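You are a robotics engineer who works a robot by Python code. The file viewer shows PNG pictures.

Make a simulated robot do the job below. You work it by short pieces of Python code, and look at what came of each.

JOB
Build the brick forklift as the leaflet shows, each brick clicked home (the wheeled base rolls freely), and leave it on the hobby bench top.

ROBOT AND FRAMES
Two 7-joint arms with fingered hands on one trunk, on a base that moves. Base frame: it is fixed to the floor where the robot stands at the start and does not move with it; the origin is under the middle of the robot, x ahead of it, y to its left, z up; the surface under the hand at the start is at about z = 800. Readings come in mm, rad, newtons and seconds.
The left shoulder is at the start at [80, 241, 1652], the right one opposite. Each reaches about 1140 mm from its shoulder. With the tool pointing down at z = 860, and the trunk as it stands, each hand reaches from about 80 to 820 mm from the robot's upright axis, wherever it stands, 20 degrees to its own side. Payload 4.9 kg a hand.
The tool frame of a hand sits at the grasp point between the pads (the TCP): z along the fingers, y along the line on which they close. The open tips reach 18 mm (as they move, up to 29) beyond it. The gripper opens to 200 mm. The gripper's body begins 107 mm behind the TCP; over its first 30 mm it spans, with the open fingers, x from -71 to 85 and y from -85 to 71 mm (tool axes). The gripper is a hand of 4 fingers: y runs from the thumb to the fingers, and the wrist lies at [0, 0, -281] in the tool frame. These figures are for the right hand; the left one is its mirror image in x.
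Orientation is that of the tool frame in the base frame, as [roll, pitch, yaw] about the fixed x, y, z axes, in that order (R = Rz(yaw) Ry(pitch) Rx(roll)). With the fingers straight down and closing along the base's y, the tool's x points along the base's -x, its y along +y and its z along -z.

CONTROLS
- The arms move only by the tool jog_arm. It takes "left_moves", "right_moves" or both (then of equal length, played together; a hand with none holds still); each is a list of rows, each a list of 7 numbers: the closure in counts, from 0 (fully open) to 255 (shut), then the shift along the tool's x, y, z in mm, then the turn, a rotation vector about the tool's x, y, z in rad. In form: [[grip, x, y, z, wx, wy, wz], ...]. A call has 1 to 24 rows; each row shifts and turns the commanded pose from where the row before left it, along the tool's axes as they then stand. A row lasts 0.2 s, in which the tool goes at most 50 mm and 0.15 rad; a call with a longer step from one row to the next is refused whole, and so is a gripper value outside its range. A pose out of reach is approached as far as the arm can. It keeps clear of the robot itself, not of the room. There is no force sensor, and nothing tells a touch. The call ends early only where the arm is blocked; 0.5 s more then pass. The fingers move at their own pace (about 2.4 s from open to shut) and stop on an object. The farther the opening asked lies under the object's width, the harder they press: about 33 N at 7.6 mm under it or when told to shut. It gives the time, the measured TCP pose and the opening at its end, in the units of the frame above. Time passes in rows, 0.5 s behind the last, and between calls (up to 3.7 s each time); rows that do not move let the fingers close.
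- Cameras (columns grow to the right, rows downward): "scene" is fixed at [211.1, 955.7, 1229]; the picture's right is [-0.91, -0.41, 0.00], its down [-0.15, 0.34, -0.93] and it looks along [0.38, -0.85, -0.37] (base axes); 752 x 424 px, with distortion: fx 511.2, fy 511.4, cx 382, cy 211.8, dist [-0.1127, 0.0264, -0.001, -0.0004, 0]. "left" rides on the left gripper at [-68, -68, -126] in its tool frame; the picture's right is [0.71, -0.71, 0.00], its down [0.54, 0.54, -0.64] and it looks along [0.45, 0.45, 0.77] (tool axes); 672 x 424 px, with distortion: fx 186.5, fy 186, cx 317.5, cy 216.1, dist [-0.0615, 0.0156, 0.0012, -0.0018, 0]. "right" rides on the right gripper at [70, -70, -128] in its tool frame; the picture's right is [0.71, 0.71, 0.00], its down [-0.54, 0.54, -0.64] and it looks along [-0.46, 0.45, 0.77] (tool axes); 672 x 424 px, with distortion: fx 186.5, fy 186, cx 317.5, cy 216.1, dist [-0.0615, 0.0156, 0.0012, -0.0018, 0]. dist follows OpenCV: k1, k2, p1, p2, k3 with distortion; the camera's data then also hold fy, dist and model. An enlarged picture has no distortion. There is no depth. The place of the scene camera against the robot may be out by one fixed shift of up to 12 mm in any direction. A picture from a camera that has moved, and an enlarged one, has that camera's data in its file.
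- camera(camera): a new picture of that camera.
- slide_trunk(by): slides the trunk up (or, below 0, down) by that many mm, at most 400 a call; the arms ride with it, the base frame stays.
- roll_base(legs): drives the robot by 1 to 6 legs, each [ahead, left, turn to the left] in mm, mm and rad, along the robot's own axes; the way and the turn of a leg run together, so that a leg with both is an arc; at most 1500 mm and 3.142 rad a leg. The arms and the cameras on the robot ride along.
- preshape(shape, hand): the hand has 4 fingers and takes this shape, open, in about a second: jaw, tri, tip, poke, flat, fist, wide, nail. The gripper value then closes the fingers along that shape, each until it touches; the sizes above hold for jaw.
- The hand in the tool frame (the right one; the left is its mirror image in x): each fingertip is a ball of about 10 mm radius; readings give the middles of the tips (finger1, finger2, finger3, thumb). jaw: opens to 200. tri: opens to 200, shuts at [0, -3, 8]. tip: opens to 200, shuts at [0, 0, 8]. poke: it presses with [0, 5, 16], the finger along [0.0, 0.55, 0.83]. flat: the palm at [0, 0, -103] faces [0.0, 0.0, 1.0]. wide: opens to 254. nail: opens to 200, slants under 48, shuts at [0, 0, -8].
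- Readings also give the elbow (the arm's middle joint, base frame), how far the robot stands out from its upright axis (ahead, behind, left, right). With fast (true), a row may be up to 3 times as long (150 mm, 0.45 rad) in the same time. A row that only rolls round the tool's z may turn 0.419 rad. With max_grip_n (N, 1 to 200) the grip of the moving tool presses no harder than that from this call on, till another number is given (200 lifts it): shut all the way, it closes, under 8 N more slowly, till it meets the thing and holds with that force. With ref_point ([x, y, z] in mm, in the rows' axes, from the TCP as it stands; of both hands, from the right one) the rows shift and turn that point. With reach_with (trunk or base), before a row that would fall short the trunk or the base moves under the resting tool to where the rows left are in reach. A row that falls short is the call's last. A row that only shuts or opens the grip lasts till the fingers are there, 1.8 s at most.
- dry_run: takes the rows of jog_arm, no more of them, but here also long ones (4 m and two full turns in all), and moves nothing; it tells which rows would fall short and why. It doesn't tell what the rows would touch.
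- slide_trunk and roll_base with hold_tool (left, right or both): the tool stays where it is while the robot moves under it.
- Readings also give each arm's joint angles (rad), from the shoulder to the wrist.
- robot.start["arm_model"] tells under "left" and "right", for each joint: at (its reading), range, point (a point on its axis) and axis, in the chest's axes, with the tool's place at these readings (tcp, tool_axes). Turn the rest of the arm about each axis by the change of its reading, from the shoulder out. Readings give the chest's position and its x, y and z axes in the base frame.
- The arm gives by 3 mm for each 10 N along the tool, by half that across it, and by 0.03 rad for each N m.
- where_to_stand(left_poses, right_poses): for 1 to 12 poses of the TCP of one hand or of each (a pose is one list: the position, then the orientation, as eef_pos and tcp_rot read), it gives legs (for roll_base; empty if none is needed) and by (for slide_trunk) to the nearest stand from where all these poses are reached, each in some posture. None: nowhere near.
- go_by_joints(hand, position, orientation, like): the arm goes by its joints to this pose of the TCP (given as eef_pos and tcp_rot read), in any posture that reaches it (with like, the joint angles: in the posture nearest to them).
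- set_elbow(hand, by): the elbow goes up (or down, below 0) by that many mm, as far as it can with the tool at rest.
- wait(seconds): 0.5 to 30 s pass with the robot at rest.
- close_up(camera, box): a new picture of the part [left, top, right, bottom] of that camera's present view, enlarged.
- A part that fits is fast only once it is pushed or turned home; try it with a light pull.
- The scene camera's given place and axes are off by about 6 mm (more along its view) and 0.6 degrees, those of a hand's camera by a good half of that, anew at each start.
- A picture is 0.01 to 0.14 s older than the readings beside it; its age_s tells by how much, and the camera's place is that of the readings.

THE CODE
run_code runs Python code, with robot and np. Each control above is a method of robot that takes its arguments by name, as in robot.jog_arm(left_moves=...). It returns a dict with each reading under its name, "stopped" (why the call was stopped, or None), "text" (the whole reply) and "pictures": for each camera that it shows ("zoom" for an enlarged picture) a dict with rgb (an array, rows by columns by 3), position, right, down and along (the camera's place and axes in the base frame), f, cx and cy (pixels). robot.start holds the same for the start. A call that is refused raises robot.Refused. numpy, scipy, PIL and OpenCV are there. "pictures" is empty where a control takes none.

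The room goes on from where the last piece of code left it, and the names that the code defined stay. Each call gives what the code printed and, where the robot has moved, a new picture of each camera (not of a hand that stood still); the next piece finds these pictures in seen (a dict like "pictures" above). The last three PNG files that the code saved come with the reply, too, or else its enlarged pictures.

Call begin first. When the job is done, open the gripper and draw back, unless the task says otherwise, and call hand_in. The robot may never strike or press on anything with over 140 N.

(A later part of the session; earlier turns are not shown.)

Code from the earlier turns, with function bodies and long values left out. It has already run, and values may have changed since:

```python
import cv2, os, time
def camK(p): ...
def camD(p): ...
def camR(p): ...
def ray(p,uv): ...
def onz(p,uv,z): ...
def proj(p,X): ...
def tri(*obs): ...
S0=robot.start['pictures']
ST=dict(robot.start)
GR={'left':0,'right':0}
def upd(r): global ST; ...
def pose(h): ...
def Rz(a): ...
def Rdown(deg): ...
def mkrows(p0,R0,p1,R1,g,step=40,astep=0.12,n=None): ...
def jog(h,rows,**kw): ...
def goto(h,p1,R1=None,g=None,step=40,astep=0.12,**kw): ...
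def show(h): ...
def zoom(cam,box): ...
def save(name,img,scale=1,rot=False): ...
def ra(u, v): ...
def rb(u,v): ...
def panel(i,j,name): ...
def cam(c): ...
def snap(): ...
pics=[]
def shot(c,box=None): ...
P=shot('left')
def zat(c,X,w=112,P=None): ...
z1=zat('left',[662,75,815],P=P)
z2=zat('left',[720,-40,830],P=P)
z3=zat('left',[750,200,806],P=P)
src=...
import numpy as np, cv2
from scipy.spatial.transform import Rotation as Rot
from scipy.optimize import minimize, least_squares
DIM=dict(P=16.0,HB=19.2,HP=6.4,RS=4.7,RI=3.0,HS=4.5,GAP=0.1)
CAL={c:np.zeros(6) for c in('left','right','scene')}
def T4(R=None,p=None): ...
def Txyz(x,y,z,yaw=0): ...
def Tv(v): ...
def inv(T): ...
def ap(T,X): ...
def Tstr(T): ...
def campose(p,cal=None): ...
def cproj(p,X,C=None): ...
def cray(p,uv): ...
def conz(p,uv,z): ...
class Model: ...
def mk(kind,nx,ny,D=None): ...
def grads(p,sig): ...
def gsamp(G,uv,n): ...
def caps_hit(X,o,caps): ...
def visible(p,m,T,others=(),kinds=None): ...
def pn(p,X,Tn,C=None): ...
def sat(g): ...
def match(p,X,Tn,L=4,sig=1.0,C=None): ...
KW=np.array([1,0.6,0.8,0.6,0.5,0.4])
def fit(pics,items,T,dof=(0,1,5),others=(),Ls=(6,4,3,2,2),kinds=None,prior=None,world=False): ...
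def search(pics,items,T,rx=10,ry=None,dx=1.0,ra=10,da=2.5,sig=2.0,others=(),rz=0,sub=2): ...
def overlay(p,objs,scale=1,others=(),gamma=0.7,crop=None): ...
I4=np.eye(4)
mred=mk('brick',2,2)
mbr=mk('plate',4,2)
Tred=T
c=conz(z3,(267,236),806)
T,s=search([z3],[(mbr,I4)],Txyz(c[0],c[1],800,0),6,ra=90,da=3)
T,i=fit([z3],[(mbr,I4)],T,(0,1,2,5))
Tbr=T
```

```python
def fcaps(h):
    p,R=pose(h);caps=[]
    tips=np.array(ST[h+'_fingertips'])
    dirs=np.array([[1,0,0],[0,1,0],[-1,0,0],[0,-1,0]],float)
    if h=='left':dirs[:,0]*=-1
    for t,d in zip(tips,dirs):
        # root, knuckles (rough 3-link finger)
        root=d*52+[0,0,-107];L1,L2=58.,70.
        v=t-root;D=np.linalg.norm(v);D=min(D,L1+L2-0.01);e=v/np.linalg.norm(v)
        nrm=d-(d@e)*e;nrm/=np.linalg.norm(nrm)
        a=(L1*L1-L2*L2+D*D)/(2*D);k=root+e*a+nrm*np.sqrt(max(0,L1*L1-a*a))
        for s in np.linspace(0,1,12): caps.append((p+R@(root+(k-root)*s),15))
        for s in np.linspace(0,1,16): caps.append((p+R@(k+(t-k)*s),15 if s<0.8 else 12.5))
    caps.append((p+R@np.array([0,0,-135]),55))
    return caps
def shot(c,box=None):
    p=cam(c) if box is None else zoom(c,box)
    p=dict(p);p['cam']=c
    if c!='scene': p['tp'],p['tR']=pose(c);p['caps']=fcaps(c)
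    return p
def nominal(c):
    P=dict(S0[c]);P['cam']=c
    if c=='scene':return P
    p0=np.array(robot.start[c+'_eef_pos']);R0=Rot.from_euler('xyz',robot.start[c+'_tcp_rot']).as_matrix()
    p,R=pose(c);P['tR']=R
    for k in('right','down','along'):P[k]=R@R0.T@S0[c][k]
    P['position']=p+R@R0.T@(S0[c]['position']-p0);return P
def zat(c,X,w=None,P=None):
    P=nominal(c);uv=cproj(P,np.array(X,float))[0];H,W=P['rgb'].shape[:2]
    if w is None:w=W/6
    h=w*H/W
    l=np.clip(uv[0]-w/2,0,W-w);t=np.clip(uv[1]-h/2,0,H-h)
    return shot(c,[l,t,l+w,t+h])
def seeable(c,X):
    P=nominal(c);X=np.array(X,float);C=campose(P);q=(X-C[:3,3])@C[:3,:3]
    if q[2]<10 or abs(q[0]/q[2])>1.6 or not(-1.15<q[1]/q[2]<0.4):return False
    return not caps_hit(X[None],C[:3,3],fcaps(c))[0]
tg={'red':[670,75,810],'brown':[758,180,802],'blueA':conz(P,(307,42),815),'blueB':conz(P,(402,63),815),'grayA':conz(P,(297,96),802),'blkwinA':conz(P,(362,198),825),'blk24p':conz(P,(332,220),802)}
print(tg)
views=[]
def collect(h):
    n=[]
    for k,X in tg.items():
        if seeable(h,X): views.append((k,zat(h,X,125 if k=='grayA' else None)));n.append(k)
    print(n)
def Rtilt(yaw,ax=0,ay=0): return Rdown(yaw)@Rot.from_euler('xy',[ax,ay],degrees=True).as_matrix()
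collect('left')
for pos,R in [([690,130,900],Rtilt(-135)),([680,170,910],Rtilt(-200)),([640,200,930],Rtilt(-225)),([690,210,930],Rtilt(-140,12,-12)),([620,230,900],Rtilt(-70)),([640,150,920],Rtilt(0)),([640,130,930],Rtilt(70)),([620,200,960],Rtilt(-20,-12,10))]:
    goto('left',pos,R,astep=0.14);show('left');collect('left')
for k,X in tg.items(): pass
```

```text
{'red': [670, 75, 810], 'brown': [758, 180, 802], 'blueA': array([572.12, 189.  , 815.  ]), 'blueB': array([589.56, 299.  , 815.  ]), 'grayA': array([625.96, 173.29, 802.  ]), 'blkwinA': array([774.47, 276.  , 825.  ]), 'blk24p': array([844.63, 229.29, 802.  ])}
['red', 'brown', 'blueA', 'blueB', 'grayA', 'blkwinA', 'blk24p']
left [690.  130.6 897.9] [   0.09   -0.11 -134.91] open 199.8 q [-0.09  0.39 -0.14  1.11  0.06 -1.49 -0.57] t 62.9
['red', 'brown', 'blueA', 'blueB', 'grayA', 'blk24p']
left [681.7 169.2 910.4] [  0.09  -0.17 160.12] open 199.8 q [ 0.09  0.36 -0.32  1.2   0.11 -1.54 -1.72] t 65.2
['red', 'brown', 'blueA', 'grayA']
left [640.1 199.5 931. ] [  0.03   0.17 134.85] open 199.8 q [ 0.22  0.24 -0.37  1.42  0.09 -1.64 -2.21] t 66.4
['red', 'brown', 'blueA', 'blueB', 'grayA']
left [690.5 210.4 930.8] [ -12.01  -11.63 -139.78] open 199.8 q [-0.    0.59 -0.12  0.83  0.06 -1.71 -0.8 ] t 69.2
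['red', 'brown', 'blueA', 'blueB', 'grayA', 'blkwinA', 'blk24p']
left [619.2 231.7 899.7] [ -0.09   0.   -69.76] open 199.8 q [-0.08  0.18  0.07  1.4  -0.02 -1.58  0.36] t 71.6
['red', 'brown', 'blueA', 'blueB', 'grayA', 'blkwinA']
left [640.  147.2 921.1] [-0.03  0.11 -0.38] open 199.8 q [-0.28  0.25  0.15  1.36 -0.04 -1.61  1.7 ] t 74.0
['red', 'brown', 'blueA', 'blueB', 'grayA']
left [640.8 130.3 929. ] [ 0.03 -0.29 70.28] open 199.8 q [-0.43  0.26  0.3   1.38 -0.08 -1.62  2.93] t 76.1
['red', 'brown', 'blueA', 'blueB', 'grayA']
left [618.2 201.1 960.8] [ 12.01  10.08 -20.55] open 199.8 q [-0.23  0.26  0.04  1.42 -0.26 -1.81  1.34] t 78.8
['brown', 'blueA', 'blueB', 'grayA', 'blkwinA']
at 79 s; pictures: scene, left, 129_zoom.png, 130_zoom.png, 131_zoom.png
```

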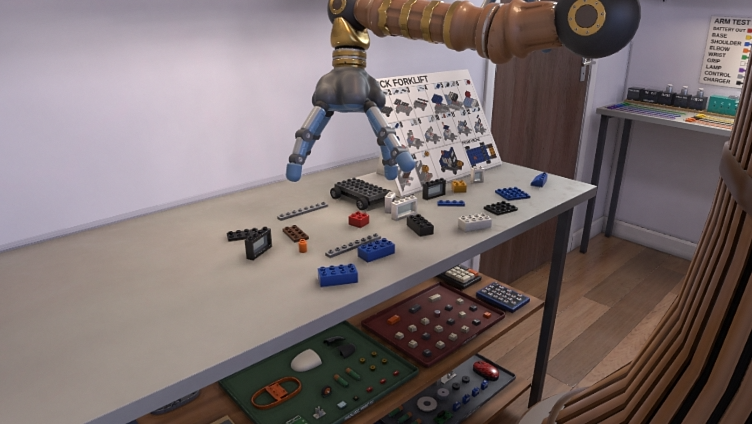

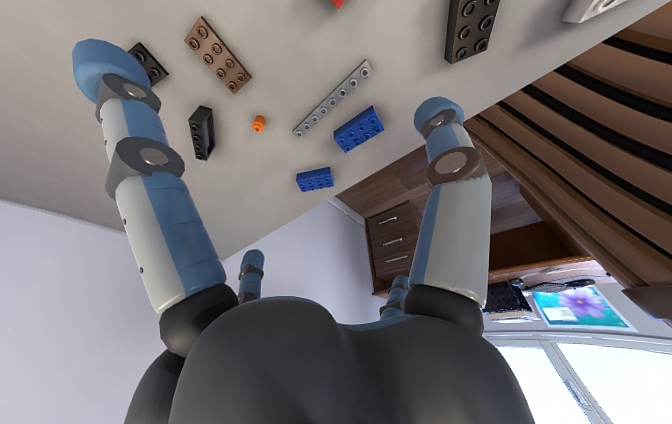

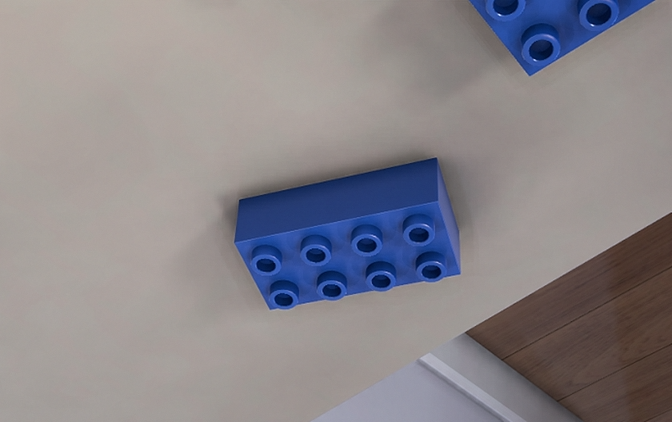

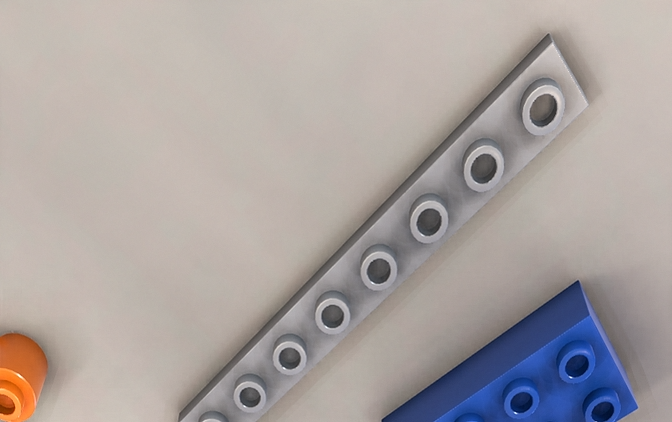

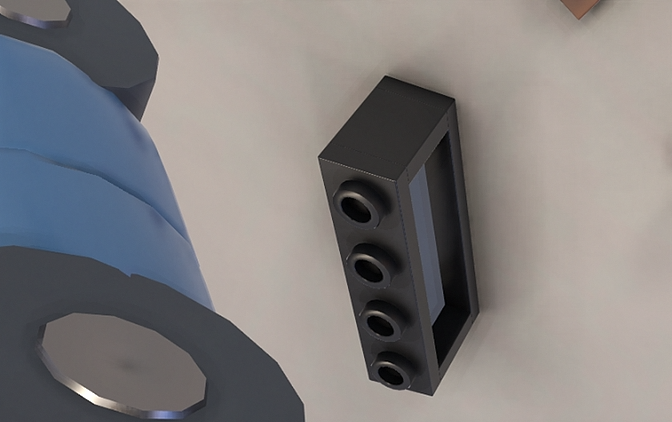

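```python
SPEC={'red':('brick',2,2),'brown':('plate',4,2),'blueA':('brick',4,2),'blueB':('brick',4,2),'grayA':('plate',8,1),'blkwinA':('window',4,1),'blk24p':('plate',4,2),
 'grayB':('plate',8,1),'blkwinB':('window',4,1),'orange':('round',1,1),'wwinA':('window',2,1),'wwinB':('window',2,1),'wwin4':('window',4,1),'blk24':('brick',4,2),'wht24':('brick',4,2),
 'blue14':('plate',4,1),'yellow':('brick',2,2),'blk34':('plate',3,4),'blue44':('plate',4,4),'slope':('slope',2,4),'base':('base',8,4)}
M={k:mk(*v) for k,v in SPEC.items()}
t0=time.time()
OB={}
for k in tg:
    p=[v for n,v in views if n==k][0]
    T,s=search([p],[(M[k],I4)],Txyz(tg[k][0],tg[k][1],792,0),10,dx=1.5,ra=90,da=3,sig=2.5,sub=3)
    T,i=fit([p],[(M[k],I4)],T,(0,1,2,5));OB[k]=T;print(k,Tstr(T),round(s,2),round(i['inl'],2),round(i['sc'],2))
VT=[]
for k,p in views:
    T,s=search([p],[(M[k],I4)],OB[k],9,dx=1,ra=0,sub=3)
    T,i=fit([p],[(M[k],I4)],T,(0,1,2,5));VT.append((T,i));print(k,Tstr(T),round(s,2),round(i['inl'],2),round(i['sc'],2))
print(time.time()-t0)
```

```text
red [673.37 70.85 790.47] yaw 80.28 tiltY 0.00 tiltX 0.00 0.46 0.9 0.5
brown [763.16 179.37 792.53] yaw -33.55 tiltY 0.00 tiltX 0.00 0.44 0.91 0.43
blueA [576.05 188.10 791.97] yaw 62.19 tiltY 0.00 tiltX 0.00 0.44 0.91 0.46
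blueB [593.90 304.21 791.63] yaw 39.63 tiltY 0.00 tiltX 0.00 0.39 0.96 0.46
grayA [630.03 175.78 792.81] yaw 67.58 tiltY 0.00 tiltX 0.00 0.4 0.91 0.42
blkwinA [780.05 276.77 792.31] yaw -86.58 tiltY 0.00 tiltX 0.00 0.51 0.88 0.5
blk24p [855.66 231.07 792.87] yaw 46.05 tiltY 0.00 tiltX 0.00 0.39 0.96 0.46
red [673.37 70.85 790.47] yaw 80.28 tiltY 0.00 tiltX 0.00 0.55 0.91 0.5
brown [763.16 179.37 792.53] yaw -33.55 tiltY 0.00 tiltX 0.00 0.49 0.91 0.43
blueA [576.05 188.10 791.97] yaw 62.19 tiltY 0.00 tiltX 0.00 0.52 0.91 0.45
blueB [593.90 304.21 791.63] yaw 39.63 tiltY 0.00 tiltX 0.00 0.5 0.96 0.46
grayA [630.03 175.78 792.80] yaw 67.57 tiltY 0.00 tiltX 0.00 0.51 0.92 0.43
blkwinA [780.05 276.77 792.31] yaw -86.58 tiltY 0.00 tiltX 0.00 0.57 0.88 0.5
blk24p [855.65 231.07 792.88] yaw 46.05 tiltY 0.00 tiltX 0.00 0.48 0.96 0.46
red [672.77 71.23 790.59] yaw 80.15 tiltY 0.00 tiltX 0.00 0.5 0.85 0.43
brown [763.02 179.14 791.60] yaw -33.61 tiltY 0.00 tiltX 0.00 0.49 0.88 0.44
blueA [575.77 188.05 791.40] yaw 62.01 tiltY 0.00 tiltX 0.00 0.47 0.87 0.42
blueB [593.74 305.04 790.33] yaw 39.47 tiltY 0.00 tiltX 0.00 0.45 0.77 0.34
grayA [629.69 175.41 792.12] yaw 67.48 tiltY 0.00 tiltX 0.00 0.48 0.79 0.41
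blk24p [855.98 230.73 791.64] yaw 45.93 tiltY 0.00 tiltX 0.00 0.47 0.86 0.42
red [670.08 64.49 792.07] yaw 79.98 tiltY 0.00 tiltX 0.00 0.35 0.8 0.2
brown [760.40 170.45 793.76] yaw -33.39 tiltY 0.00 tiltX 0.00 0.35 0.82 0.23
blueA [573.33 179.38 793.31] yaw 62.13 tiltY 0.00 tiltX 0.00 0.35 0.68 0.21
grayA [632.69 180.37 794.07] yaw 67.62 tiltY 0.00 tiltX 0.00 0.46 0.77 0.37
red [666.46 73.73 792.71] yaw 80.09 tiltY 0.00 tiltX 0.00 0.31 0.9 0.19
brown [763.52 179.51 792.23] yaw -33.52 tiltY 0.00 tiltX 0.00 0.2 0.91 0.17
blueA [574.58 189.79 794.09] yaw 62.12 tiltY 0.00 tiltX 0.00 0.36 0.9 0.29
blueB [597.45 301.82 793.97] yaw 39.53 tiltY 0.00 tiltX 0.00 0.35 0.91 0.28
grayA [627.25 178.28 794.63] yaw 67.46 tiltY 0.00 tiltX 0.00 0.46 0.93 0.42
red [669.96 70.27 788.35] yaw 80.15 tiltY 0.00 tiltX 0.00 0.54 0.83 0.46
brown [760.18 178.79 790.52] yaw -33.64 tiltY 0.00 tiltX 0.00 0.45 0.86 0.41
blueA [573.36 187.76 789.93] yaw 62.08 tiltY 0.00 tiltX 0.00 0.47 0.85 0.4
blueB [591.26 303.75 789.15] yaw 39.58 tiltY 0.00 tiltX 0.00 0.43 0.96 0.47
grayA [627.38 175.29 790.40] yaw 67.47 tiltY 0.00 tiltX 0.00 0.46 0.86 0.47
blkwinA [777.60 276.01 789.61] yaw -86.72 tiltY 0.00 tiltX 0.00 0.54 0.82 0.45
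blk24p [852.91 230.39 790.57] yaw 46.05 tiltY 0.00 tiltX 0.00 0.49 0.92 0.44
red [665.74 79.73 792.21] yaw 80.02 tiltY 0.00 tiltX 0.00 0.48 0.87 0.45
brown [769.66 178.76 792.93] yaw -33.56 tiltY 0.00 tiltX 0.00 0.4 0.89 0.35
blueA [569.70 195.81 793.46] yaw 62.19 tiltY 0.00 tiltX 0.00 0.35 0.72 0.17
blueB [588.10 310.91 793.52] yaw 39.63 tiltY 0.00 tiltX 0.00 0.26 0.75 0.16
grayA [622.94 184.00 792.08] yaw 67.46 tiltY 0.00 tiltX 0.00 0.4 0.85 0.39
blkwinA [774.15 285.58 792.31] yaw -86.27 tiltY 0.00 tiltX 0.00 0.52 0.91 0.51
red [669.59 74.60 792.66] yaw 80.15 tiltY 0.00 tiltX 0.00 0.23 0.93 0.18
brown [758.03 176.18 793.16] yaw -33.70 tiltY 0.00 tiltX 0.00 0.3 0.85 0.27
blueA [571.87 186.33 793.78] yaw 62.18 tiltY 0.00 tiltX 0.00 0.27 0.92 0.21
blueB [585.69 298.08 793.64] yaw 39.29 tiltY 0.00 tiltX 0.00 0.26 0.8 0.19
grayA [624.48 175.86 790.24] yaw 67.42 tiltY 0.00 tiltX 0.00 0.19 0.95 0.14
red [661.47 65.15 779.13] yaw 80.31 tiltY 0.00 tiltX 0.00 0.18 0.83 0.08
brown [763.39 175.88 787.07] yaw -33.04 tiltY 0.00 tiltX 0.00 0.13 0.63 0.04
blueA [570.32 182.39 797.05] yaw 62.22 tiltY 0.00 tiltX 0.00 0.21 0.83 0.1
blueB [584.51 307.49 791.03] yaw 39.65 tiltY 0.00 tiltX 0.00 0.33 0.88 0.27
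grayA [619.11 174.15 792.01] yaw 67.68 tiltY 0.00 tiltX 0.00 0.2 0.61 0.04
brown [760.38 180.34 794.58] yaw -33.54 tiltY 0.00 tiltX 0.00 0.34 0.85 0.31
blueA [574.38 190.03 795.07] yaw 62.09 tiltY 0.00 tiltX 0.00 0.24 0.82 0.15
blueB [587.73 302.43 794.30] yaw 39.43 tiltY 0.00 tiltX 0.00 0.29 0.87 0.21
grayA [627.49 179.83 791.38] yaw 67.51 tiltY 0.00 tiltX 0.00 0.18 0.97 0.14
blkwinA [771.75 274.26 791.88] yaw -87.09 tiltY 0.00 tiltX 0.00 0.14 0.7 0.06
59.773903131484985
at 79 s; pictures: none, as the robot has not moved
```

```python
def rough_cal(views,VT,c,thr=0.33,fixobj=False):
    good=[(k,p,inv(campose(p))@T) for (k,p),(T,i) in zip(views,VT) if i['sc']>thr]
    keys=sorted(set(g[0] for g in good))
    def f(x):
        r=[]
        for k,p,Tc in good:
            W=campose(p,np.r_[x[:3],x[3:6]/100])@Tc;j=keys.index(k);o=x[6+4*j:10+4*j]
            if fixobj: o=np.r_[OB[k][:3,3],0]
            D=inv(Txyz(*o[:3],o[3])@T4(OB[k][:3,:3]))@W
            r+=list(D[:3,3])+[Rot.from_matrix(D[:3,:3]).as_rotvec()[2]*100]
        return np.r_[r,x[:3]*0.03,x[3:6]*0.1]
    x0=np.r_[np.zeros(6),np.concatenate([np.r_[OB[k][:3,3],0] for k in keys])]
    s=least_squares(f,x0,loss='soft_l1');x=s.x
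    CAL[c]=np.r_[x[:3],x[3:6]/100];print(CAL[c][:3],np.degrees(CAL[c][3:]),np.std(s.fun))
    if not fixobj:
        for j,k in enumerate(keys): o=x[6+4*j:10+4*j];OB[k]=Txyz(*o[:3],o[3])@T4(OB[k][:3,:3])
rough_cal(views,VT,'left')
VT=[]
for k,p in views:
    T,s=search([p],[(M[k],I4)],OB[k],6,dx=1,ra=0,sub=3)
    T,i=fit([p],[(M[k],I4)],T,(0,1,2,5),Ls=(5,3,2));VT.append((T,i))
print([round(i['sc'],2) for T,i in VT])
rough_cal(views,VT,'left')
for k in OB:print(k,Tstr(OB[k]))
```

```text
[-7.64 -5.35 -8.55] [-0.01  0.39  0.32] 2.141682404520233
[0.49, 0.43, 0.45, 0.44, 0.42, 0.49, 0.45, 0.4, 0.42, 0.41, 0.3, 0.39, 0.4, 0.52, 0.44, 0.4, 0.39, 0.53, 0.44, 0.46, 0.37, 0.43, 0.48, 0.39, 0.41, 0.47, 0.48, 0.4, 0.44, 0.42, 0.39, 0.41, 0.38, 0.39, 0.51, 0.47, 0.38, 0.44, 0.45, 0.44, 0.5, 0.33, 0.43, 0.56, 0.39, 0.42, 0.42, 0.44, 0.44, 0.46]
[-6.99 -5.71 -9.22] [ 0.24 -0.26  0.15] 0.5626007554079545
red [662.04 69.50 799.95] yaw 79.95 tiltY 0.00 tiltX 0.00
brown [752.78 177.69 801.28] yaw -33.78 tiltY 0.00 tiltX 0.00
blueA [565.54 186.82 801.39] yaw 61.96 tiltY 0.00 tiltX 0.00
blueB [583.59 302.99 801.12] yaw 39.40 tiltY 0.00 tiltX 0.00
grayA [619.62 174.38 801.63] yaw 67.35 tiltY 0.00 tiltX 0.00
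blkwinA [770.09 275.09 800.28] yaw -86.86 tiltY 0.00 tiltX 0.00
blk24p [844.70 229.21 800.74] yaw 45.69 tiltY 0.00 tiltX 0.00
at 79 s; pictures: none, as the robot has not moved
```

```python
def bundle(views,cams=('left',),dimkeys=('P','HB','HP','RS','RI','HS','GAP'),sp=0.3,sr=0.002,iters=(4,3,2,2),freef=False):
    keys=sorted(set(k for k,p in views))
    pid=lambda p:(p['cam'],)+(tuple(np.round(p['tp'],1)) if 'tp' in p else ())
    poses=sorted(set(pid(p) for k,p in views if p['cam']!='scene'))
    PN={q:np.zeros(6) for q in poses}
    nd=len(dimkeys);o_c=nd;o_k=o_c+6*len(cams);o_z=o_k+3*len(keys);o_p=o_z+1;N=o_p+6*len(poses)
    for L in iters:
        Ms={k:mk(*SPEC[k]) for k in keys}
        dM={k:[(mk(*SPEC[k],D={**DIM,d:DIM[d]+0.01}).X-Ms[k].X)/0.01 for d in dimkeys] for k in keys}
        Js=[];rs=[];ws=[]
        for k,p in views:
            m=Ms[k];T=OB[k];c=CAL[p['cam']]+PN.get(pid(p),0);C=campose(p,c)
            i=visible(p,m,T,[(M[k2],OB[k2]) for k2 in OB if k2!=k and np.linalg.norm(OB[k2][:3,3]-T[:3,3])<120]);X=ap(T,m.X[i])
            if len(i)<10:continue
            q,n,w=match(p,X,m.T[i]@T[:3,:3].T,L,1.0,C)
            f=lambda X,C:((cproj(p,X,C)-q)*n).sum(1)
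            r=f(X,C);J=np.zeros((len(i),N));e=1e-4
            for j in range(nd):J[:,j]=(f(X+e*dM[k][j][i]@T[:3,:3].T,C)-r)/e
            for j in range(6):
                dc=np.zeros(6);dc[j]=e*(1 if j<3 else .01);d=(f(X,campose(p,c+dc))-r)/e
                if p['cam'] in cams:J[:,o_c+6*cams.index(p['cam'])+j]=d
                if pid(p) in PN:J[:,o_p+6*poses.index(pid(p))+j]=d
            for j,v in enumerate([(e,0,0,0),(0,e,0,0),(0,0,0,e)]):J[:,o_k+3*keys.index(k)+j]=(f(ap(T@Txyz(*v),m.X[i]),C)-r)/e
            J[:,o_z]=(f(X+[0,0,e],C)-r)/e
            Js.append(J);rs.append(r);ws.append(w*KW[m.K[i]])
        J=np.vstack(Js);r0=np.concatenate(rs);W=np.concatenate(ws)
        pw=np.full(N,1e-3);pv=np.zeros(N)
        for j,q in enumerate(poses):
            pw[o_p+6*j:o_p+6*j+6]=3/np.r_[[sp]*3,[sr*100]*3];pv[o_p+6*j:o_p+6*j+6]=PN[q]*[1,1,1,100,100,100]
        x=np.zeros(N)
        for it in range(6):
            r=r0+J@x;ww=W/(1+(r/(0.3*L+.1))**2);A=J.T@(J*ww[:,None])+np.diag(pw**2)
            x=-np.linalg.solve(A,J.T@(ww*r0)+pw**2*pv)
        for j,d in enumerate(dimkeys):DIM[d]+=x[j]
        for j,c in enumerate(cams):CAL[c]=CAL[c]+x[o_c+6*j:o_c+6*j+6]*[1,1,1,.01,.01,.01]
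        for j,k in enumerate(keys):v=x[o_k+3*j:o_k+3*j+3];OB[k]=OB[k]@Txyz(v[0],v[1],x[o_z],v[2])
        for j,q in enumerate(poses):PN[q]+=x[o_p+6*j:o_p+6*j+6]*[1,1,1,.01,.01,.01]
        r=r0+J@x
        print(L,'inl',round((W*(abs(r)<1)).sum()/W.sum(),3),{d:round(DIM[d],2) for d in dimkeys},[(CAL[c][:3],np.degrees(CAL[c][3:])) for c in cams],'z',round(OB[keys[0]][2,3],2))
    print('sd',(np.sqrt(np.diag(np.linalg.inv(A)))*3)[:o_k])
    for q in poses:print(q[0],np.array(q[1:]),PN[q][:3],PN[q][3:]*1000)
for k in OB:OB[k][2,3]=801
bundle(views,iters=(8,6,4,3,2,2))
```

```text
8 inl 0.725 {'P': np.float64(16.0), 'HB': np.float64(18.94), 'HP': np.float64(5.92), 'RS': np.float64(4.43), 'RI': np.float64(2.97), 'HS': np.float64(4.06), 'GAP': np.float64(0.25)} [(array([-7.7 , -5.45, -9.13]), array([ 0.23, -0.12,  0.1 ]))] z 802.7
6 inl 0.808 {'P': np.float64(15.99), 'HB': np.float64(18.92), 'HP': np.float64(5.96), 'RS': np.float64(4.51), 'RI': np.float64(2.97), 'HS': np.float64(4.07), 'GAP': np.float64(0.26)} [(array([-7.88, -5.39, -8.7 ]), array([ 0.21, -0.09,  0.04]))] z 802.73
4 inl 0.891 {'P': np.float64(15.99), 'HB': np.float64(18.92), 'HP': np.float64(5.99), 'RS': np.float64(4.59), 'RI': np.float64(2.96), 'HS': np.float64(4.19), 'GAP': np.float64(0.26)} [(array([-7.86, -5.28, -8.66]), array([ 0.22, -0.1 , -0.  ]))] z 802.7
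3 inl 0.911 {'P': np.float64(15.99), 'HB': np.float64(18.92), 'HP': np.float64(5.98), 'RS': np.float64(4.6), 'RI': np.float64(2.96), 'HS': np.float64(4.22), 'GAP': np.float64(0.25)} [(array([-7.85, -5.27, -8.62]), array([ 0.23, -0.1 , -0.01]))] z 802.59
2 inl 0.932 {'P': np.float64(16.0), 'HB': np.float64(18.92), 'HP': np.float64(5.97), 'RS': np.float64(4.61), 'RI': np.float64(2.96), 'HS': np.float64(4.22), 'GAP': np.float64(0.25)} [(array([-7.84, -5.27, -8.6 ]), array([ 0.23, -0.11, -0.02]))] z 802.51
2 inl 0.933 {'P': np.float64(16.0), 'HB': np.float64(18.92), 'HP': np.float64(5.97), 'RS': np.float64(4.61), 'RI': np.float64(2.96), 'HS': np.float64(4.22), 'GAP': np.float64(0.25)} [(array([-7.83, -5.28, -8.56]), array([ 0.23, -0.11, -0.02]))] z 802.48
sd [0.05 0.09 0.09 0.02 0.02 0.05 0.01 0.29 0.29 1.11 0.08 0.08 0.31]
left [618.2 201.1 960.8] [ 0.23 -0.07 -0.57] [-0.58  1.78  0.66]
left [619.2 231.7 899.7] [0.16 0.12 0.53] [-0.28  0.85 -0.47]
left [640.  147.2 921.1] [0.19 0.05 0.63] [ 0.98  0.99 -1.64]
left [640.1 199.5 931. ] [0.02 0.03 0.68] [ 0.87 -0.88  0.01]
left [640.8 130.3 929. ] [-0.33 -0.48 -0.78] [ 1.87 -0.82  1.73]
left [681.7 169.2 910.4] [-0.27  0.24  0.49] [-0.67 -3.05  1.1 ]
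left [688.6 199.4 960.9] [-0.01  0.19 -0.15] [-0.25  0.39  0.58]
left [690.  130.6 897.9] [ 0.15 -0.22 -0.66] [-0.95  1.62 -1.09]
left [690.5 210.4 930.8] [-0.14  0.14 -0.18] [-1.   -0.88 -0.87]
at 79 s; pictures: none, as the robot has not moved
```

```python
DIM.update(P=16.0);DIM={k:float(v) for k,v in DIM.items()}
M={k:mk(*v) for k,v in SPEC.items()}
ZT=802.5
goto('left',[600,420,1080],Rdown(-60));show('left')
SP=shot('scene')
sv=[(k,zat('scene',OB[k][:3,3]+[0,0,8])) for k in OB]
VT=[]
for k,p in sv:
    T,s=search([p],[(M[k],I4)],OB[k],24,dx=1.2,ra=0,sub=4)
    T,i=fit([p],[(M[k],I4)],T,(0,1,2,5),Ls=(5,3,2));VT.append((T,i));print(k,Tstr(T),round(i['sc'],2))
rough_cal(sv,VT,'scene',0.3,True)
save('a.png',overlay(SP,[(M[k],OB[k]) for k in OB],2))
```

```text
left [ 599.8  422.3 1080.5] [  0.09  -0.17 -59.45] open 199.8 q [ 0.18  0.26  0.19  1.75 -0.05 -2.    0.15] t 81.4
red [670.88 59.87 796.04] yaw 79.56 tiltY 0.00 tiltX 0.00 0.5
brown [760.83 168.46 797.87] yaw -34.11 tiltY 0.00 tiltX 0.00 0.48
blueA [575.08 177.08 796.06] yaw 61.36 tiltY 0.00 tiltX 0.00 0.49
blueB [592.70 294.83 797.74] yaw 38.81 tiltY 0.00 tiltX 0.00 0.49
grayA [629.61 163.18 795.80] yaw 66.71 tiltY 0.00 tiltX 0.00 0.44
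blkwinA [777.44 266.20 798.98] yaw -86.88 tiltY 0.00 tiltX 0.00 0.46
blk24p [853.13 219.83 798.91] yaw 45.60 tiltY 0.00 tiltX 0.00 0.39
[-8.35 11.82  1.66] [-0.59  0.53  0.25] 0.6901335200568947
at 81 s; pictures: scene, left, a.png
```

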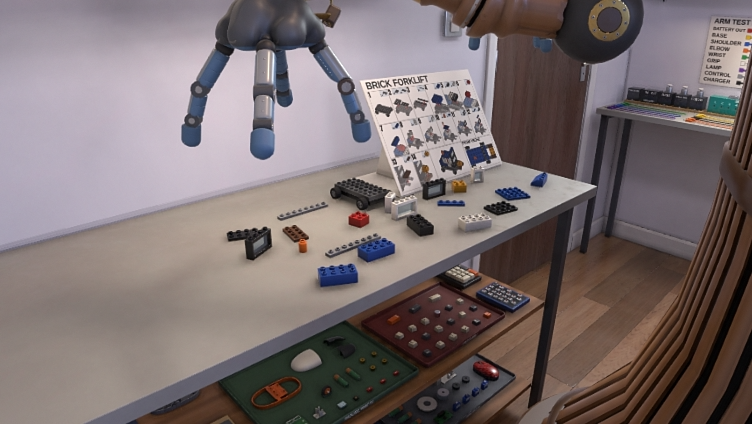

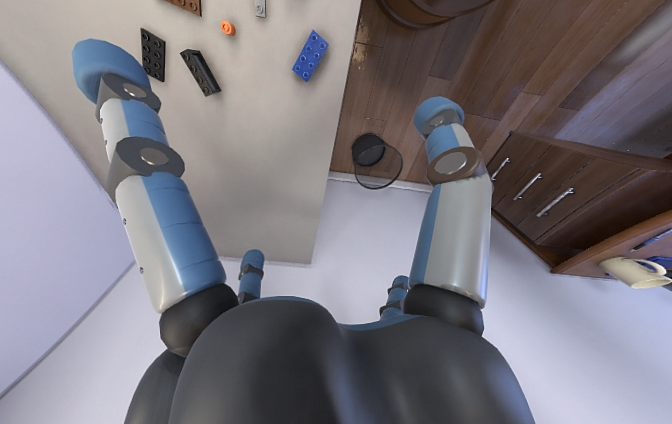

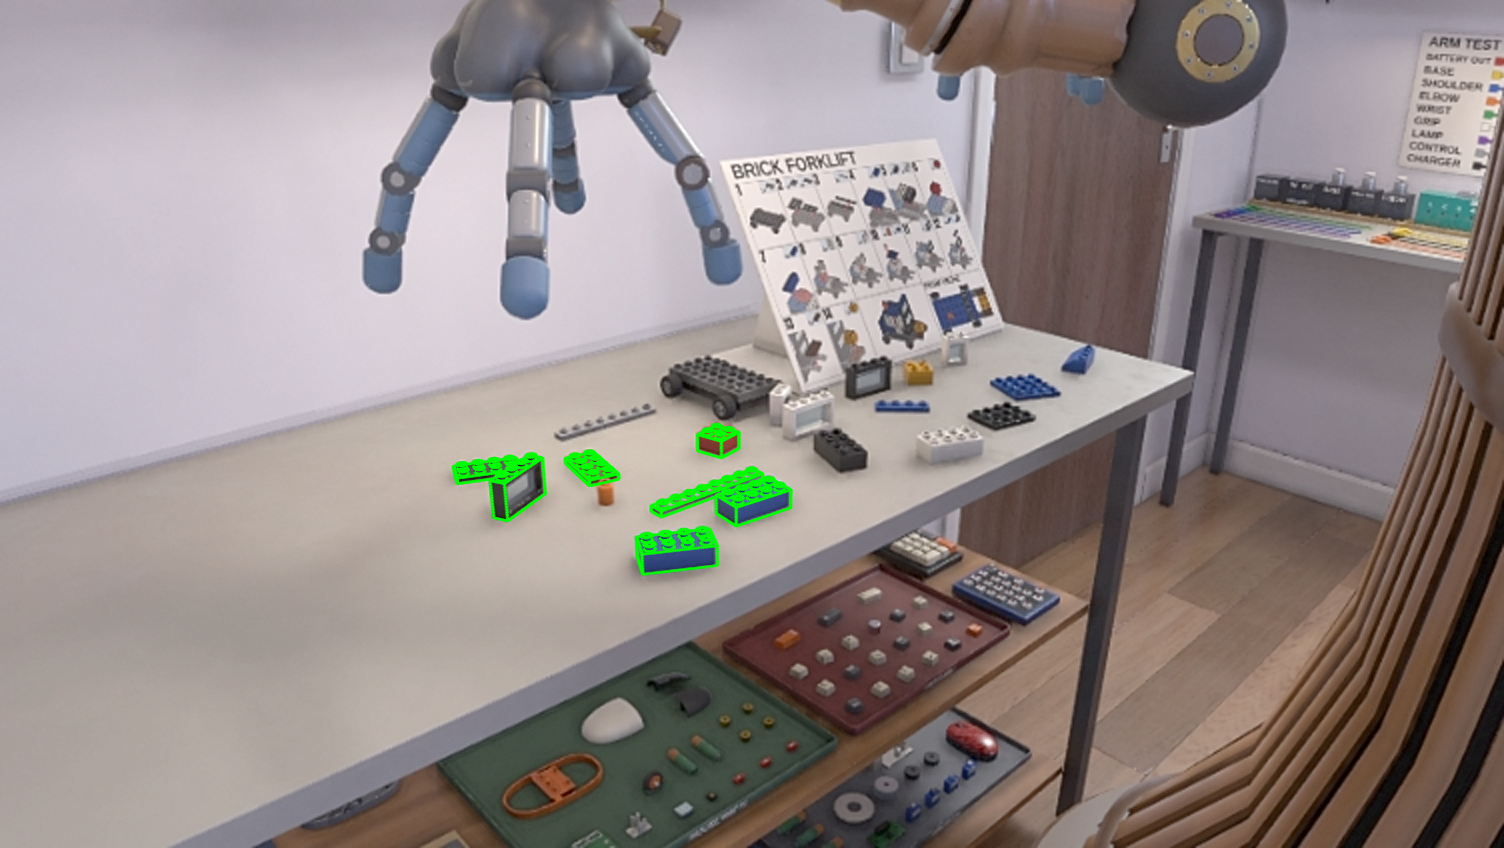

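```python
px={'grayB':(606,423,4),'orange':(606,494,10),'wwinA':(780,405,20),'wwin4':(808,416,20),'blk24':(840,450,11),'wht24':(950,443,11),'blkwinB':(869,378,20),'yellow':(919,373,11),
    'wwinB':(955,350,20),'blue14':(902,407,4),'blk34':(1001,417,4),'blue44':(1024,388,4),'slope':(1078,360,10),'base':(725,375,30)}
ims=[]
for k,(u,v,h) in px.items():
    c=conz(SP,(u/2-.25,v/2-.25),ZT+h);p=zat('scene',c)
    T0=Txyz(c[0],c[1],ZT+(30 if k=='base' else 0),0)
    T,s=search([p],[(M[k],I4)],T0,9,dx=1.5,ra={'slope':180,'orange':0}.get(k,90),da=4,sig=2.5,sub=4)
    if k=='base': T,s=search([p],[(M[k],I4)],T,12,dx=1.5,ra=2,da=2,sig=2.,sub=4,rz=6)
    T,i=fit([p],[(M[k],I4)],T,(0,1,2,5) if k=='base' else (0,1,5));OB[k]=T;print(k,Tstr(T),round(i['sc'],2));sv.append((k,p))
    uv=cproj(p,c)[0].astype(int)
    if k=='base':pb=p
    else: ims.append(np.pad(overlay(p,[(M[k],T)]),((150,150),(170,170),(0,0)))[uv[1]+40:uv[1]+260,uv[0]+20:uv[0]+320])
while len(ims)%5: ims.append(ims[0]*0)
save('a.png',np.vstack([np.hstack(ims[i:i+5]) for i in range(0,len(ims),5)]))
save('b.png',overlay(pb,[(M['base'],OB['base'])],2))
```

```text
grayB [805.72 66.26 802.50] yaw 67.99 tiltY 0.00 tiltX 0.00 0.4
orange [697.63 234.52 802.50] yaw 0.42 tiltY 0.00 tiltX 0.00 0.54
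wwinA [634.77 -32.37 802.50] yaw -83.87 tiltY 0.00 tiltX 0.00 0.47
wwin4 [592.84 -15.01 802.50] yaw 66.13 tiltY 0.00 tiltX 0.00 0.39
blk24 [535.13 39.12 802.50] yaw -43.05 tiltY 0.00 tiltX 0.00 0.43
wht24 [435.12 -26.81 802.50] yaw 46.36 tiltY 0.00 tiltX 0.00 0.39
blkwinB [575.72 -167.85 802.50] yaw 62.88 tiltY 0.00 tiltX 0.00 0.37
yellow [533.37 -239.44 802.50] yaw -59.54 tiltY 0.00 tiltX 0.00 0.48
wwinB [510.50 -334.08 802.50] yaw -11.10 tiltY 0.00 tiltX 0.00 0.23
blue14 [519.69 -129.91 802.50] yaw 24.65 tiltY 0.00 tiltX 0.00 0.45
blk34 [405.83 -152.14 802.50] yaw -33.47 tiltY 0.00 tiltX 0.00 0.35
blue44 [400.88 -266.21 802.50] yaw 43.24 tiltY 0.00 tiltX 0.00 0.33
slope [355.56 -398.54 802.50] yaw 179.83 tiltY 0.00 tiltX 0.00 0.27
base [720.20 -56.92 837.93] yaw -22.62 tiltY 0.00 tiltX 0.00 0.34
at 81 s; pictures: a.png, b.png
```

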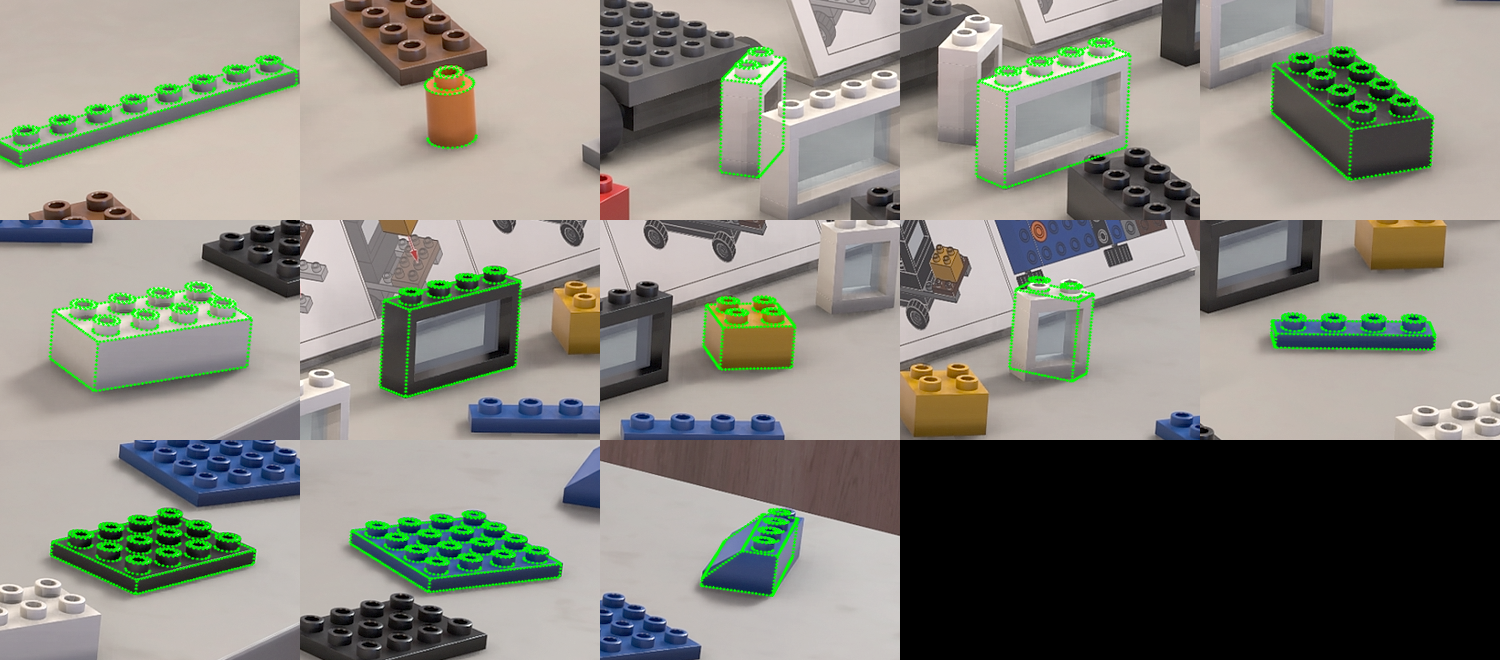

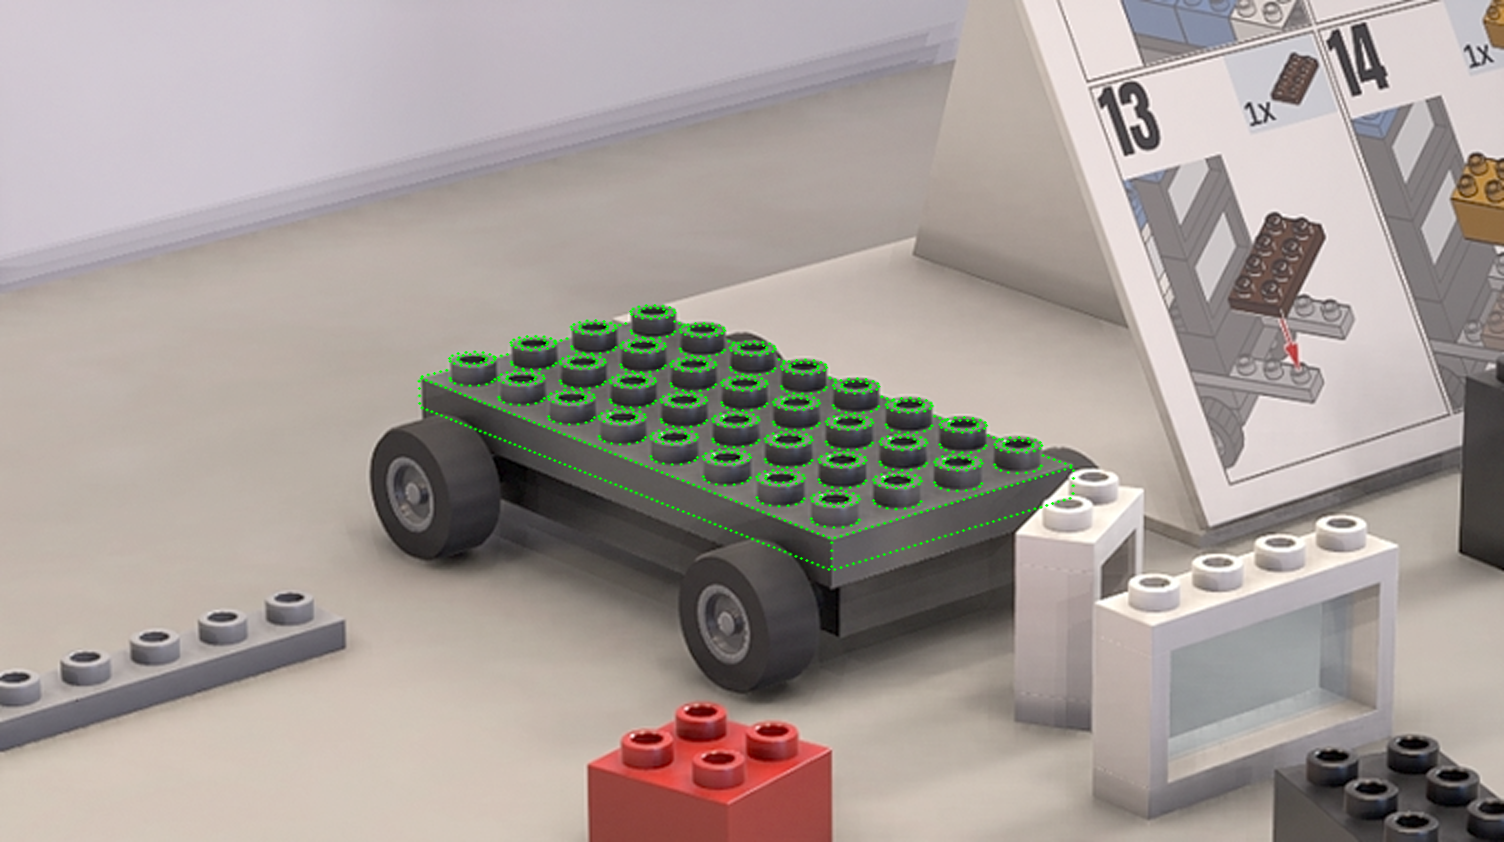

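```python
def eul(R): return [float(a) for a in Rot.from_matrix(R).as_euler('xyz')]
def tiny(): save('z.png',np.zeros((8,8,3),np.uint8))
DIM['HT']=9.4;M['base']=mk(*SPEC['base'])
r=upd(robot.go_by_joints(hand='right',position=[440,-230,1000],orientation=eul(Rdown(-60)),like=[-0.2,0.0,0.1,1.8,0,-1.8,-0.4]));print(r['stopped']);show('right');print(ST['right_elbow'])
tg={k:OB[k][:3,3]+[0,0,8] for k in ['wht24','blk24','yellow','blue14','blk34','blue44','slope','wwinB','blkwinB','red','blueA']}
nv=len(views)
for pos,R in [([440,-220,930],Rtilt(-45)),([440,-150,910],Rtilt(20)),([430,-120,930],Rtilt(70)),([450,-150,950],Rtilt(-20,10,10)),([430,-250,910],Rtilt(-110)),([430,-200,930],Rtilt(-180)),([430,-150,930],Rtilt(-230)),([430,-100,930],Rtilt(-120,-10,-10))]:
    goto('right',pos,R,astep=0.14);show('right');collect('right')
tiny()
```

```text
None
right [ 440.8 -230.4  999.9] [  0.15  -0.29 -59.79] open 199.8 q [-0.38 -0.22  0.3   2.06  0.06 -1.85 -0.41] t 88.2
[27.0, -274.7, 1207.4]
right [ 439.4 -220.2  929.4] [ -0.49   0.52 -45.07] open 199.8 q [-0.43 -0.23  0.29  1.9   0.07 -1.69 -0.64] t 89.1
['yellow', 'blue14', 'blk34', 'blue44', 'slope', 'wwinB', 'blkwinB', 'blueA']
right [ 438.5 -147.1  911. ] [-0.09 -0.57 20.14] open 199.8 q [-0.63 -0.22  0.3   1.84  0.06 -1.62 -1.58] t 91.2
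['wht24', 'blk24', 'blue14', 'blk34', 'blue44', 'red']
right [ 430.6 -123.4  929.9] [-0.03  0.   69.88] open 199.8 q [-0.76 -0.21  0.35  1.89  0.07 -1.68 -2.37] t 93.0
['wht24', 'blue14', 'blk34', 'blue44', 'blkwinB', 'red']
right [ 451.  -149.6  948.4] [ -9.66  10.14 -20.32] open 199.8 q [-0.58 -0.02  0.3   1.74 -0.03 -1.96 -0.96] t 95.9
['wht24', 'yellow', 'blue14', 'blk34', 'blue44', 'blkwinB']
right [ 430.1 -249.8  912.2] [  -0.21   -0.4  -109.7 ] open 199.8 q [-0.38 -0.26  0.31  1.88  0.07 -1.64  0.43] t 98.7
['yellow', 'blk34', 'blue44', 'slope', 'wwinB']
right [ 428.5 -200.3  930.2] [  0.02   0.06 179.83] open 199.8 q [-0.2  -0.24  0.07  1.93  0.02 -1.68  1.71] t 101.0
['wht24', 'yellow', 'blue14', 'blk34', 'blue44', 'slope', 'blkwinB']
right [ 430.9 -148.1  931. ] [ -0.21   0.06 129.92] open 199.8 q [-0.1  -0.22 -0.12  1.9  -0.03 -1.68  2.67] t 102.9
['wht24', 'blk24', 'yellow', 'blue14', 'blk34', 'blue44', 'slope', 'wwinB']
right [ 430.5 -100.3  929. ] [  10.06  -10.14 -119.95] open 199.8 q [-0.4  -0.15 -0.14  1.82 -0.27 -1.73  1.01] t 106.2
['wht24', 'blk24', 'yellow', 'blue14', 'blk34', 'blue44', 'slope', 'wwinB', 'blkwinB']
at 106 s; pictures: scene, right, z.png
```

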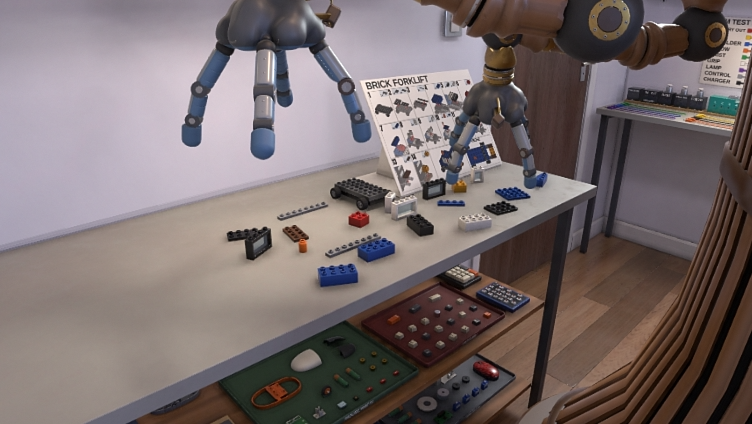

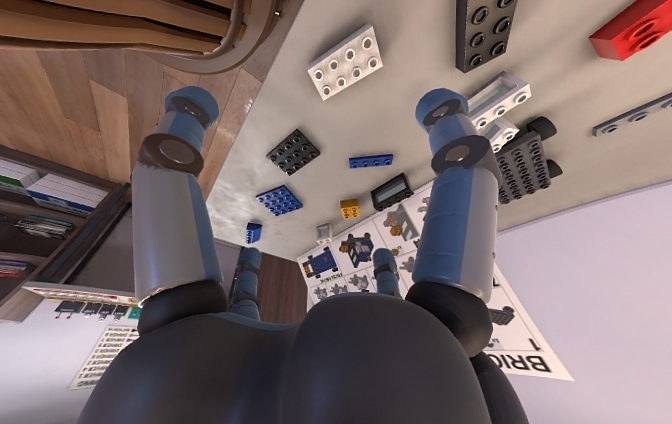

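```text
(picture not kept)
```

```python
rv=[v for v in views[nv:] if v[0] not in('wwinB','slope')]
CAL['right']=np.array([4,-3,-5,0,0,0.])
VT=[]
for k,p in rv:
    T,s=search([p],[(M[k],I4)],OB[k],14,dx=1.2,ra=0,sub=5)
    T,i=fit([p],[(M[k],I4)],T,(0,1,2,5),Ls=(6,4,3,2));VT.append((T,i))
print([round(i['sc'],2) for T,i in VT])
rough_cal(rv,VT,'right',0.36,True)
VT=[]
for k,p in rv:
    T,s=search([p],[(M[k],I4)],OB[k],6,dx=1.,ra=0,sub=5)
    T,i=fit([p],[(M[k],I4)],T,(0,1,2,5),Ls=(6,4,3,2));VT.append((T,i))
print([round(i['sc'],2) for T,i in VT])
rough_cal(rv,VT,'right',0.33,False)
for k in OB:
    if k!='base':OB[k][2,3]=ZT
for k in ['wwinB','slope']:
    ps=[p for n,p in views[nv:] if n==k]
    T,s=search(ps[:3],[(M[k],I4)],OB[k],9,dx=1.5,ra=60,da=3,sub=5)
    T,i=fit(ps,[(M[k],I4)],T);OB[k]=T;print(k,Tstr(T),i)
bundle(views+[v for v in sv if v[0]!='base'],cams=('left','right','scene'),dimkeys=('HB','HP','RS','HS','GAP'),sp=0.5,iters=(8,6,4,3,2))
for k in OB:print(k,Tstr(OB[k]))
```

```text
[0.5, 0.5, 0.39, 0.43, 0.5, 0.52, 0.47, 0.48, 0.5, 0.42, 0.41, 0.45, 0.49, 0.45, 0.4, 0.44, 0.41, 0.03, 0.48, 0.51, 0.42, 0.4, 0.4, 0.53, 0.49, 0.33, 0.4, 0.45, 0.49, 0.32, 0.44, 0.46, 0.47, 0.52, 0.45, 0.46, 0.46, 0.41, 0.47, 0.48, 0.46, 0.53, 0.53, 0.45, 0.46, 0.56]
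[ 1.47 -2.   -5.22] [ 0.39 -0.04 -0.04] 4.818588033507372
[0.15, 0.49, 0.4, 0.28, 0.51, 0.53, 0.48, 0.47, 0.47, 0.41, 0.09, 0.44, 0.49, 0.15, 0.21, 0.08, 0.26, 0.03, 0.47, 0.15, 0.16, 0.4, 0.26, 0.18, 0.15, 0.16, 0.24, 0.11, 0.18, 0.08, 0.12, 0.13, 0.13, 0.53, 0.45, 0.14, 0.11, 0.22, 0.2, 0.48, 0.47, 0.2, 0.13, 0.15, 0.28, 0.55]
[ 2.12 -2.7  -5.01] [ 0.08 -0.2  -0.68] 0.4526845239710446
wwinB [506.89 -327.46 802.50] yaw -49.21 tiltY 0.00 tiltX 0.00 {'n': 905, 'inl': 0.7055521708493837, 'sc': 0.10792844425384951, 'sd': array([0.1 , 0.13, 0.51])}
slope [353.71 -389.04 802.50] yaw 177.79 tiltY 0.00 tiltX 0.00 {'n': 1266, 'inl': 0.7176549901330013, 'sc': 0.15557304299816885, 'sd': array([0.04, 0.13, 0.12])}
8 inl 0.565 {'HB': np.float64(18.94), 'HP': np.float64(6.0), 'RS': np.float64(4.42), 'HS': np.float64(4.08), 'GAP': np.float64(0.29)} [(array([-8.19, -5.25, -9.38]), array([ 0.21, -0.06, -0.13])), (array([ 1.58, -1.46, -5.9 ]), array([ 0.3 , -0.07, -0.59])), (array([-10.31,  10.3 ,   4.27]), array([-0.48,  0.53,  0.34]))] z 803.31
6 inl 0.665 {'HB': np.float64(18.97), 'HP': np.float64(6.09), 'RS': np.float64(4.49), 'HS': np.float64(4.07), 'GAP': np.float64(0.29)} [(array([-8.06, -5.39, -9.  ]), array([ 0.19, -0.08, -0.09])), (array([ 1.38, -1.36, -5.54]), array([ 0.3 , -0.02, -0.56])), (array([-10.12,  10.14,   4.02]), array([-0.46,  0.52,  0.33]))] z 802.91
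4 inl 0.766 {'HB': np.float64(18.97), 'HP': np.float64(6.16), 'RS': np.float64(4.57), 'HS': np.float64(4.13), 'GAP': np.float64(0.28)} [(array([-7.88, -5.32, -8.9 ]), array([ 0.21, -0.11, -0.05])), (array([ 1.3 , -1.32, -5.48]), array([ 0.3 ,  0.01, -0.53])), (array([-9.66, 10.18,  3.8 ]), array([-0.47,  0.52,  0.31]))] z 802.75
3 inl 0.812 {'HB': np.float64(18.97), 'HP': np.float64(6.16), 'RS': np.float64(4.59), 'HS': np.float64(4.16), 'GAP': np.float64(0.27)} [(array([-7.84, -5.27, -8.93]), array([ 0.22, -0.12, -0.05])), (array([ 1.34, -1.29, -5.5 ]), array([ 0.31,  0.01, -0.52])), (array([-9.89, 10.15,  3.96]), array([-0.47,  0.52,  0.32]))] z 802.7
2 inl 0.871 {'HB': np.float64(18.96), 'HP': np.float64(6.14), 'RS': np.float64(4.6), 'HS': np.float64(4.17), 'GAP': np.float64(0.26)} [(array([-7.84, -5.25, -8.95]), array([ 0.23, -0.13, -0.06])), (array([ 1.41, -1.28, -5.51]), array([ 0.31, -0.  , -0.5 ])), (array([-10.22,  10.22,   4.31]), array([-0.46,  0.53,  0.34]))] z 802.67
sd [0.04 0.06 0.01 0.03 0.01 0.25 0.22 1.18 0.08 0.09 0.14 0.24 0.23 1.19 0.09 0.09 0.11 1.08 0.6  1.33 0.04 0.05 0.1 ]
left [618.2 201.1 960.8] [ 0.38 -0.15 -0.58] [-0.47  1.39  0.64]
left [619.2 231.7 899.7] [0.12 0.18 0.54] [ 0.05  0.41 -0.73]
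left [640.  147.2 921.1] [ 0.25 -0.21  0.42] [ 1.27  0.62 -1.19]
left [640.1 199.5 931. ] [0.07 0.03 0.87] [ 0.43 -0.54  0.29]
left [640.8 130.3 929. ] [-0.44 -0.59 -0.79] [ 1.92 -0.12  1.64]
left [681.7 169.2 910.4] [-0.43  0.34  0.57] [-0.73 -2.1   1.31]
left [688.6 199.4 960.9] [ 0.08  0.31 -0.22] [-0.26 -0.05  0.33]
left [690.  130.6 897.9] [ 0.16 -0.05 -0.63] [-1.06  1.51 -1.44]
left [690.5 210.4 930.8] [-0.18  0.14 -0.18] [-1.15 -1.11 -0.86]
right [ 428.5 -200.3  930.2] [-0.   -0.14 -0.49] [-0.81 -0.27  0.3 ]
right [ 430.1 -249.8  912.2] [0.06 0.39 0.29] [-0.76  0.38  0.38]
right [ 430.5 -100.3  929. ] [-0.41 -0.24  0.91] [ 0.96  2.24 -0.73]
right [ 430.6 -123.4  929.9] [ 0.54 -0.03 -0.73] [-0.77 -0.46 -0.83]
right [ 430.9 -148.1  931. ] [-0.64 -0.54  0.58] [ 1.   -0.61  0.05]
right [ 438.5 -147.1  911. ] [0.4  0.19 0.05] [-0.81  1.01  0.24]
right [ 439.4 -220.2  929.4] [ 0.51  0.49 -0.19] [ 1.33  0.42 -0.83]
right [ 451.  -149.6  948.4] [-0.47 -0.12 -0.41] [-0.15 -2.7   1.41]
red [659.78 73.84 802.67] yaw 79.94 tiltY 0.00 tiltX 0.00
brown [752.08 177.87 802.67] yaw -33.51 tiltY 0.00 tiltX 0.00
blueA [562.11 188.38 802.67] yaw 62.29 tiltY 0.00 tiltX 0.00
blueB [583.70 301.96 802.67] yaw 39.64 tiltY 0.00 tiltX 0.00
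grayA [619.72 174.10 802.67] yaw 67.57 tiltY 0.00 tiltX 0.00
blkwinA [768.89 274.74 802.67] yaw -86.67 tiltY 0.00 tiltX 0.00
blk24p [844.20 229.47 802.67] yaw 46.15 tiltY 0.00 tiltX 0.00
grayB [805.42 66.13 802.67] yaw 67.81 tiltY 0.00 tiltX 0.00
orange [697.69 233.52 802.67] yaw 0.54 tiltY 0.00 tiltX 0.00
wwinA [634.48 -32.38 802.67] yaw -83.90 tiltY 0.00 tiltX 0.00
wwin4 [592.57 -15.14 802.67] yaw 66.16 tiltY 0.00 tiltX 0.00
blk24 [531.59 44.17 802.67] yaw -42.64 tiltY 0.00 tiltX 0.00
wht24 [432.00 -20.41 802.67] yaw 46.43 tiltY 0.00 tiltX 0.00
blkwinB [571.94 -157.09 802.67] yaw 63.37 tiltY 0.00 tiltX 0.00
yellow [533.23 -238.93 802.67] yaw -59.09 tiltY 0.00 tiltX 0.00
wwinB [506.35 -326.39 802.67] yaw -48.04 tiltY 0.00 tiltX 0.00
blue14 [516.46 -120.69 802.67] yaw 24.01 tiltY 0.00 tiltX 0.00
blk34 [403.70 -142.45 802.67] yaw -33.53 tiltY 0.00 tiltX 0.00
blue44 [400.81 -266.06 802.67] yaw 43.10 tiltY 0.00 tiltX 0.00
slope [353.23 -388.48 802.67] yaw 177.59 tiltY 0.00 tiltX 0.00
base [720.20 -56.92 837.93] yaw -22.62 tiltY 0.00 tiltX 0.00
at 106 s; pictures: none, as the robot has not moved
```

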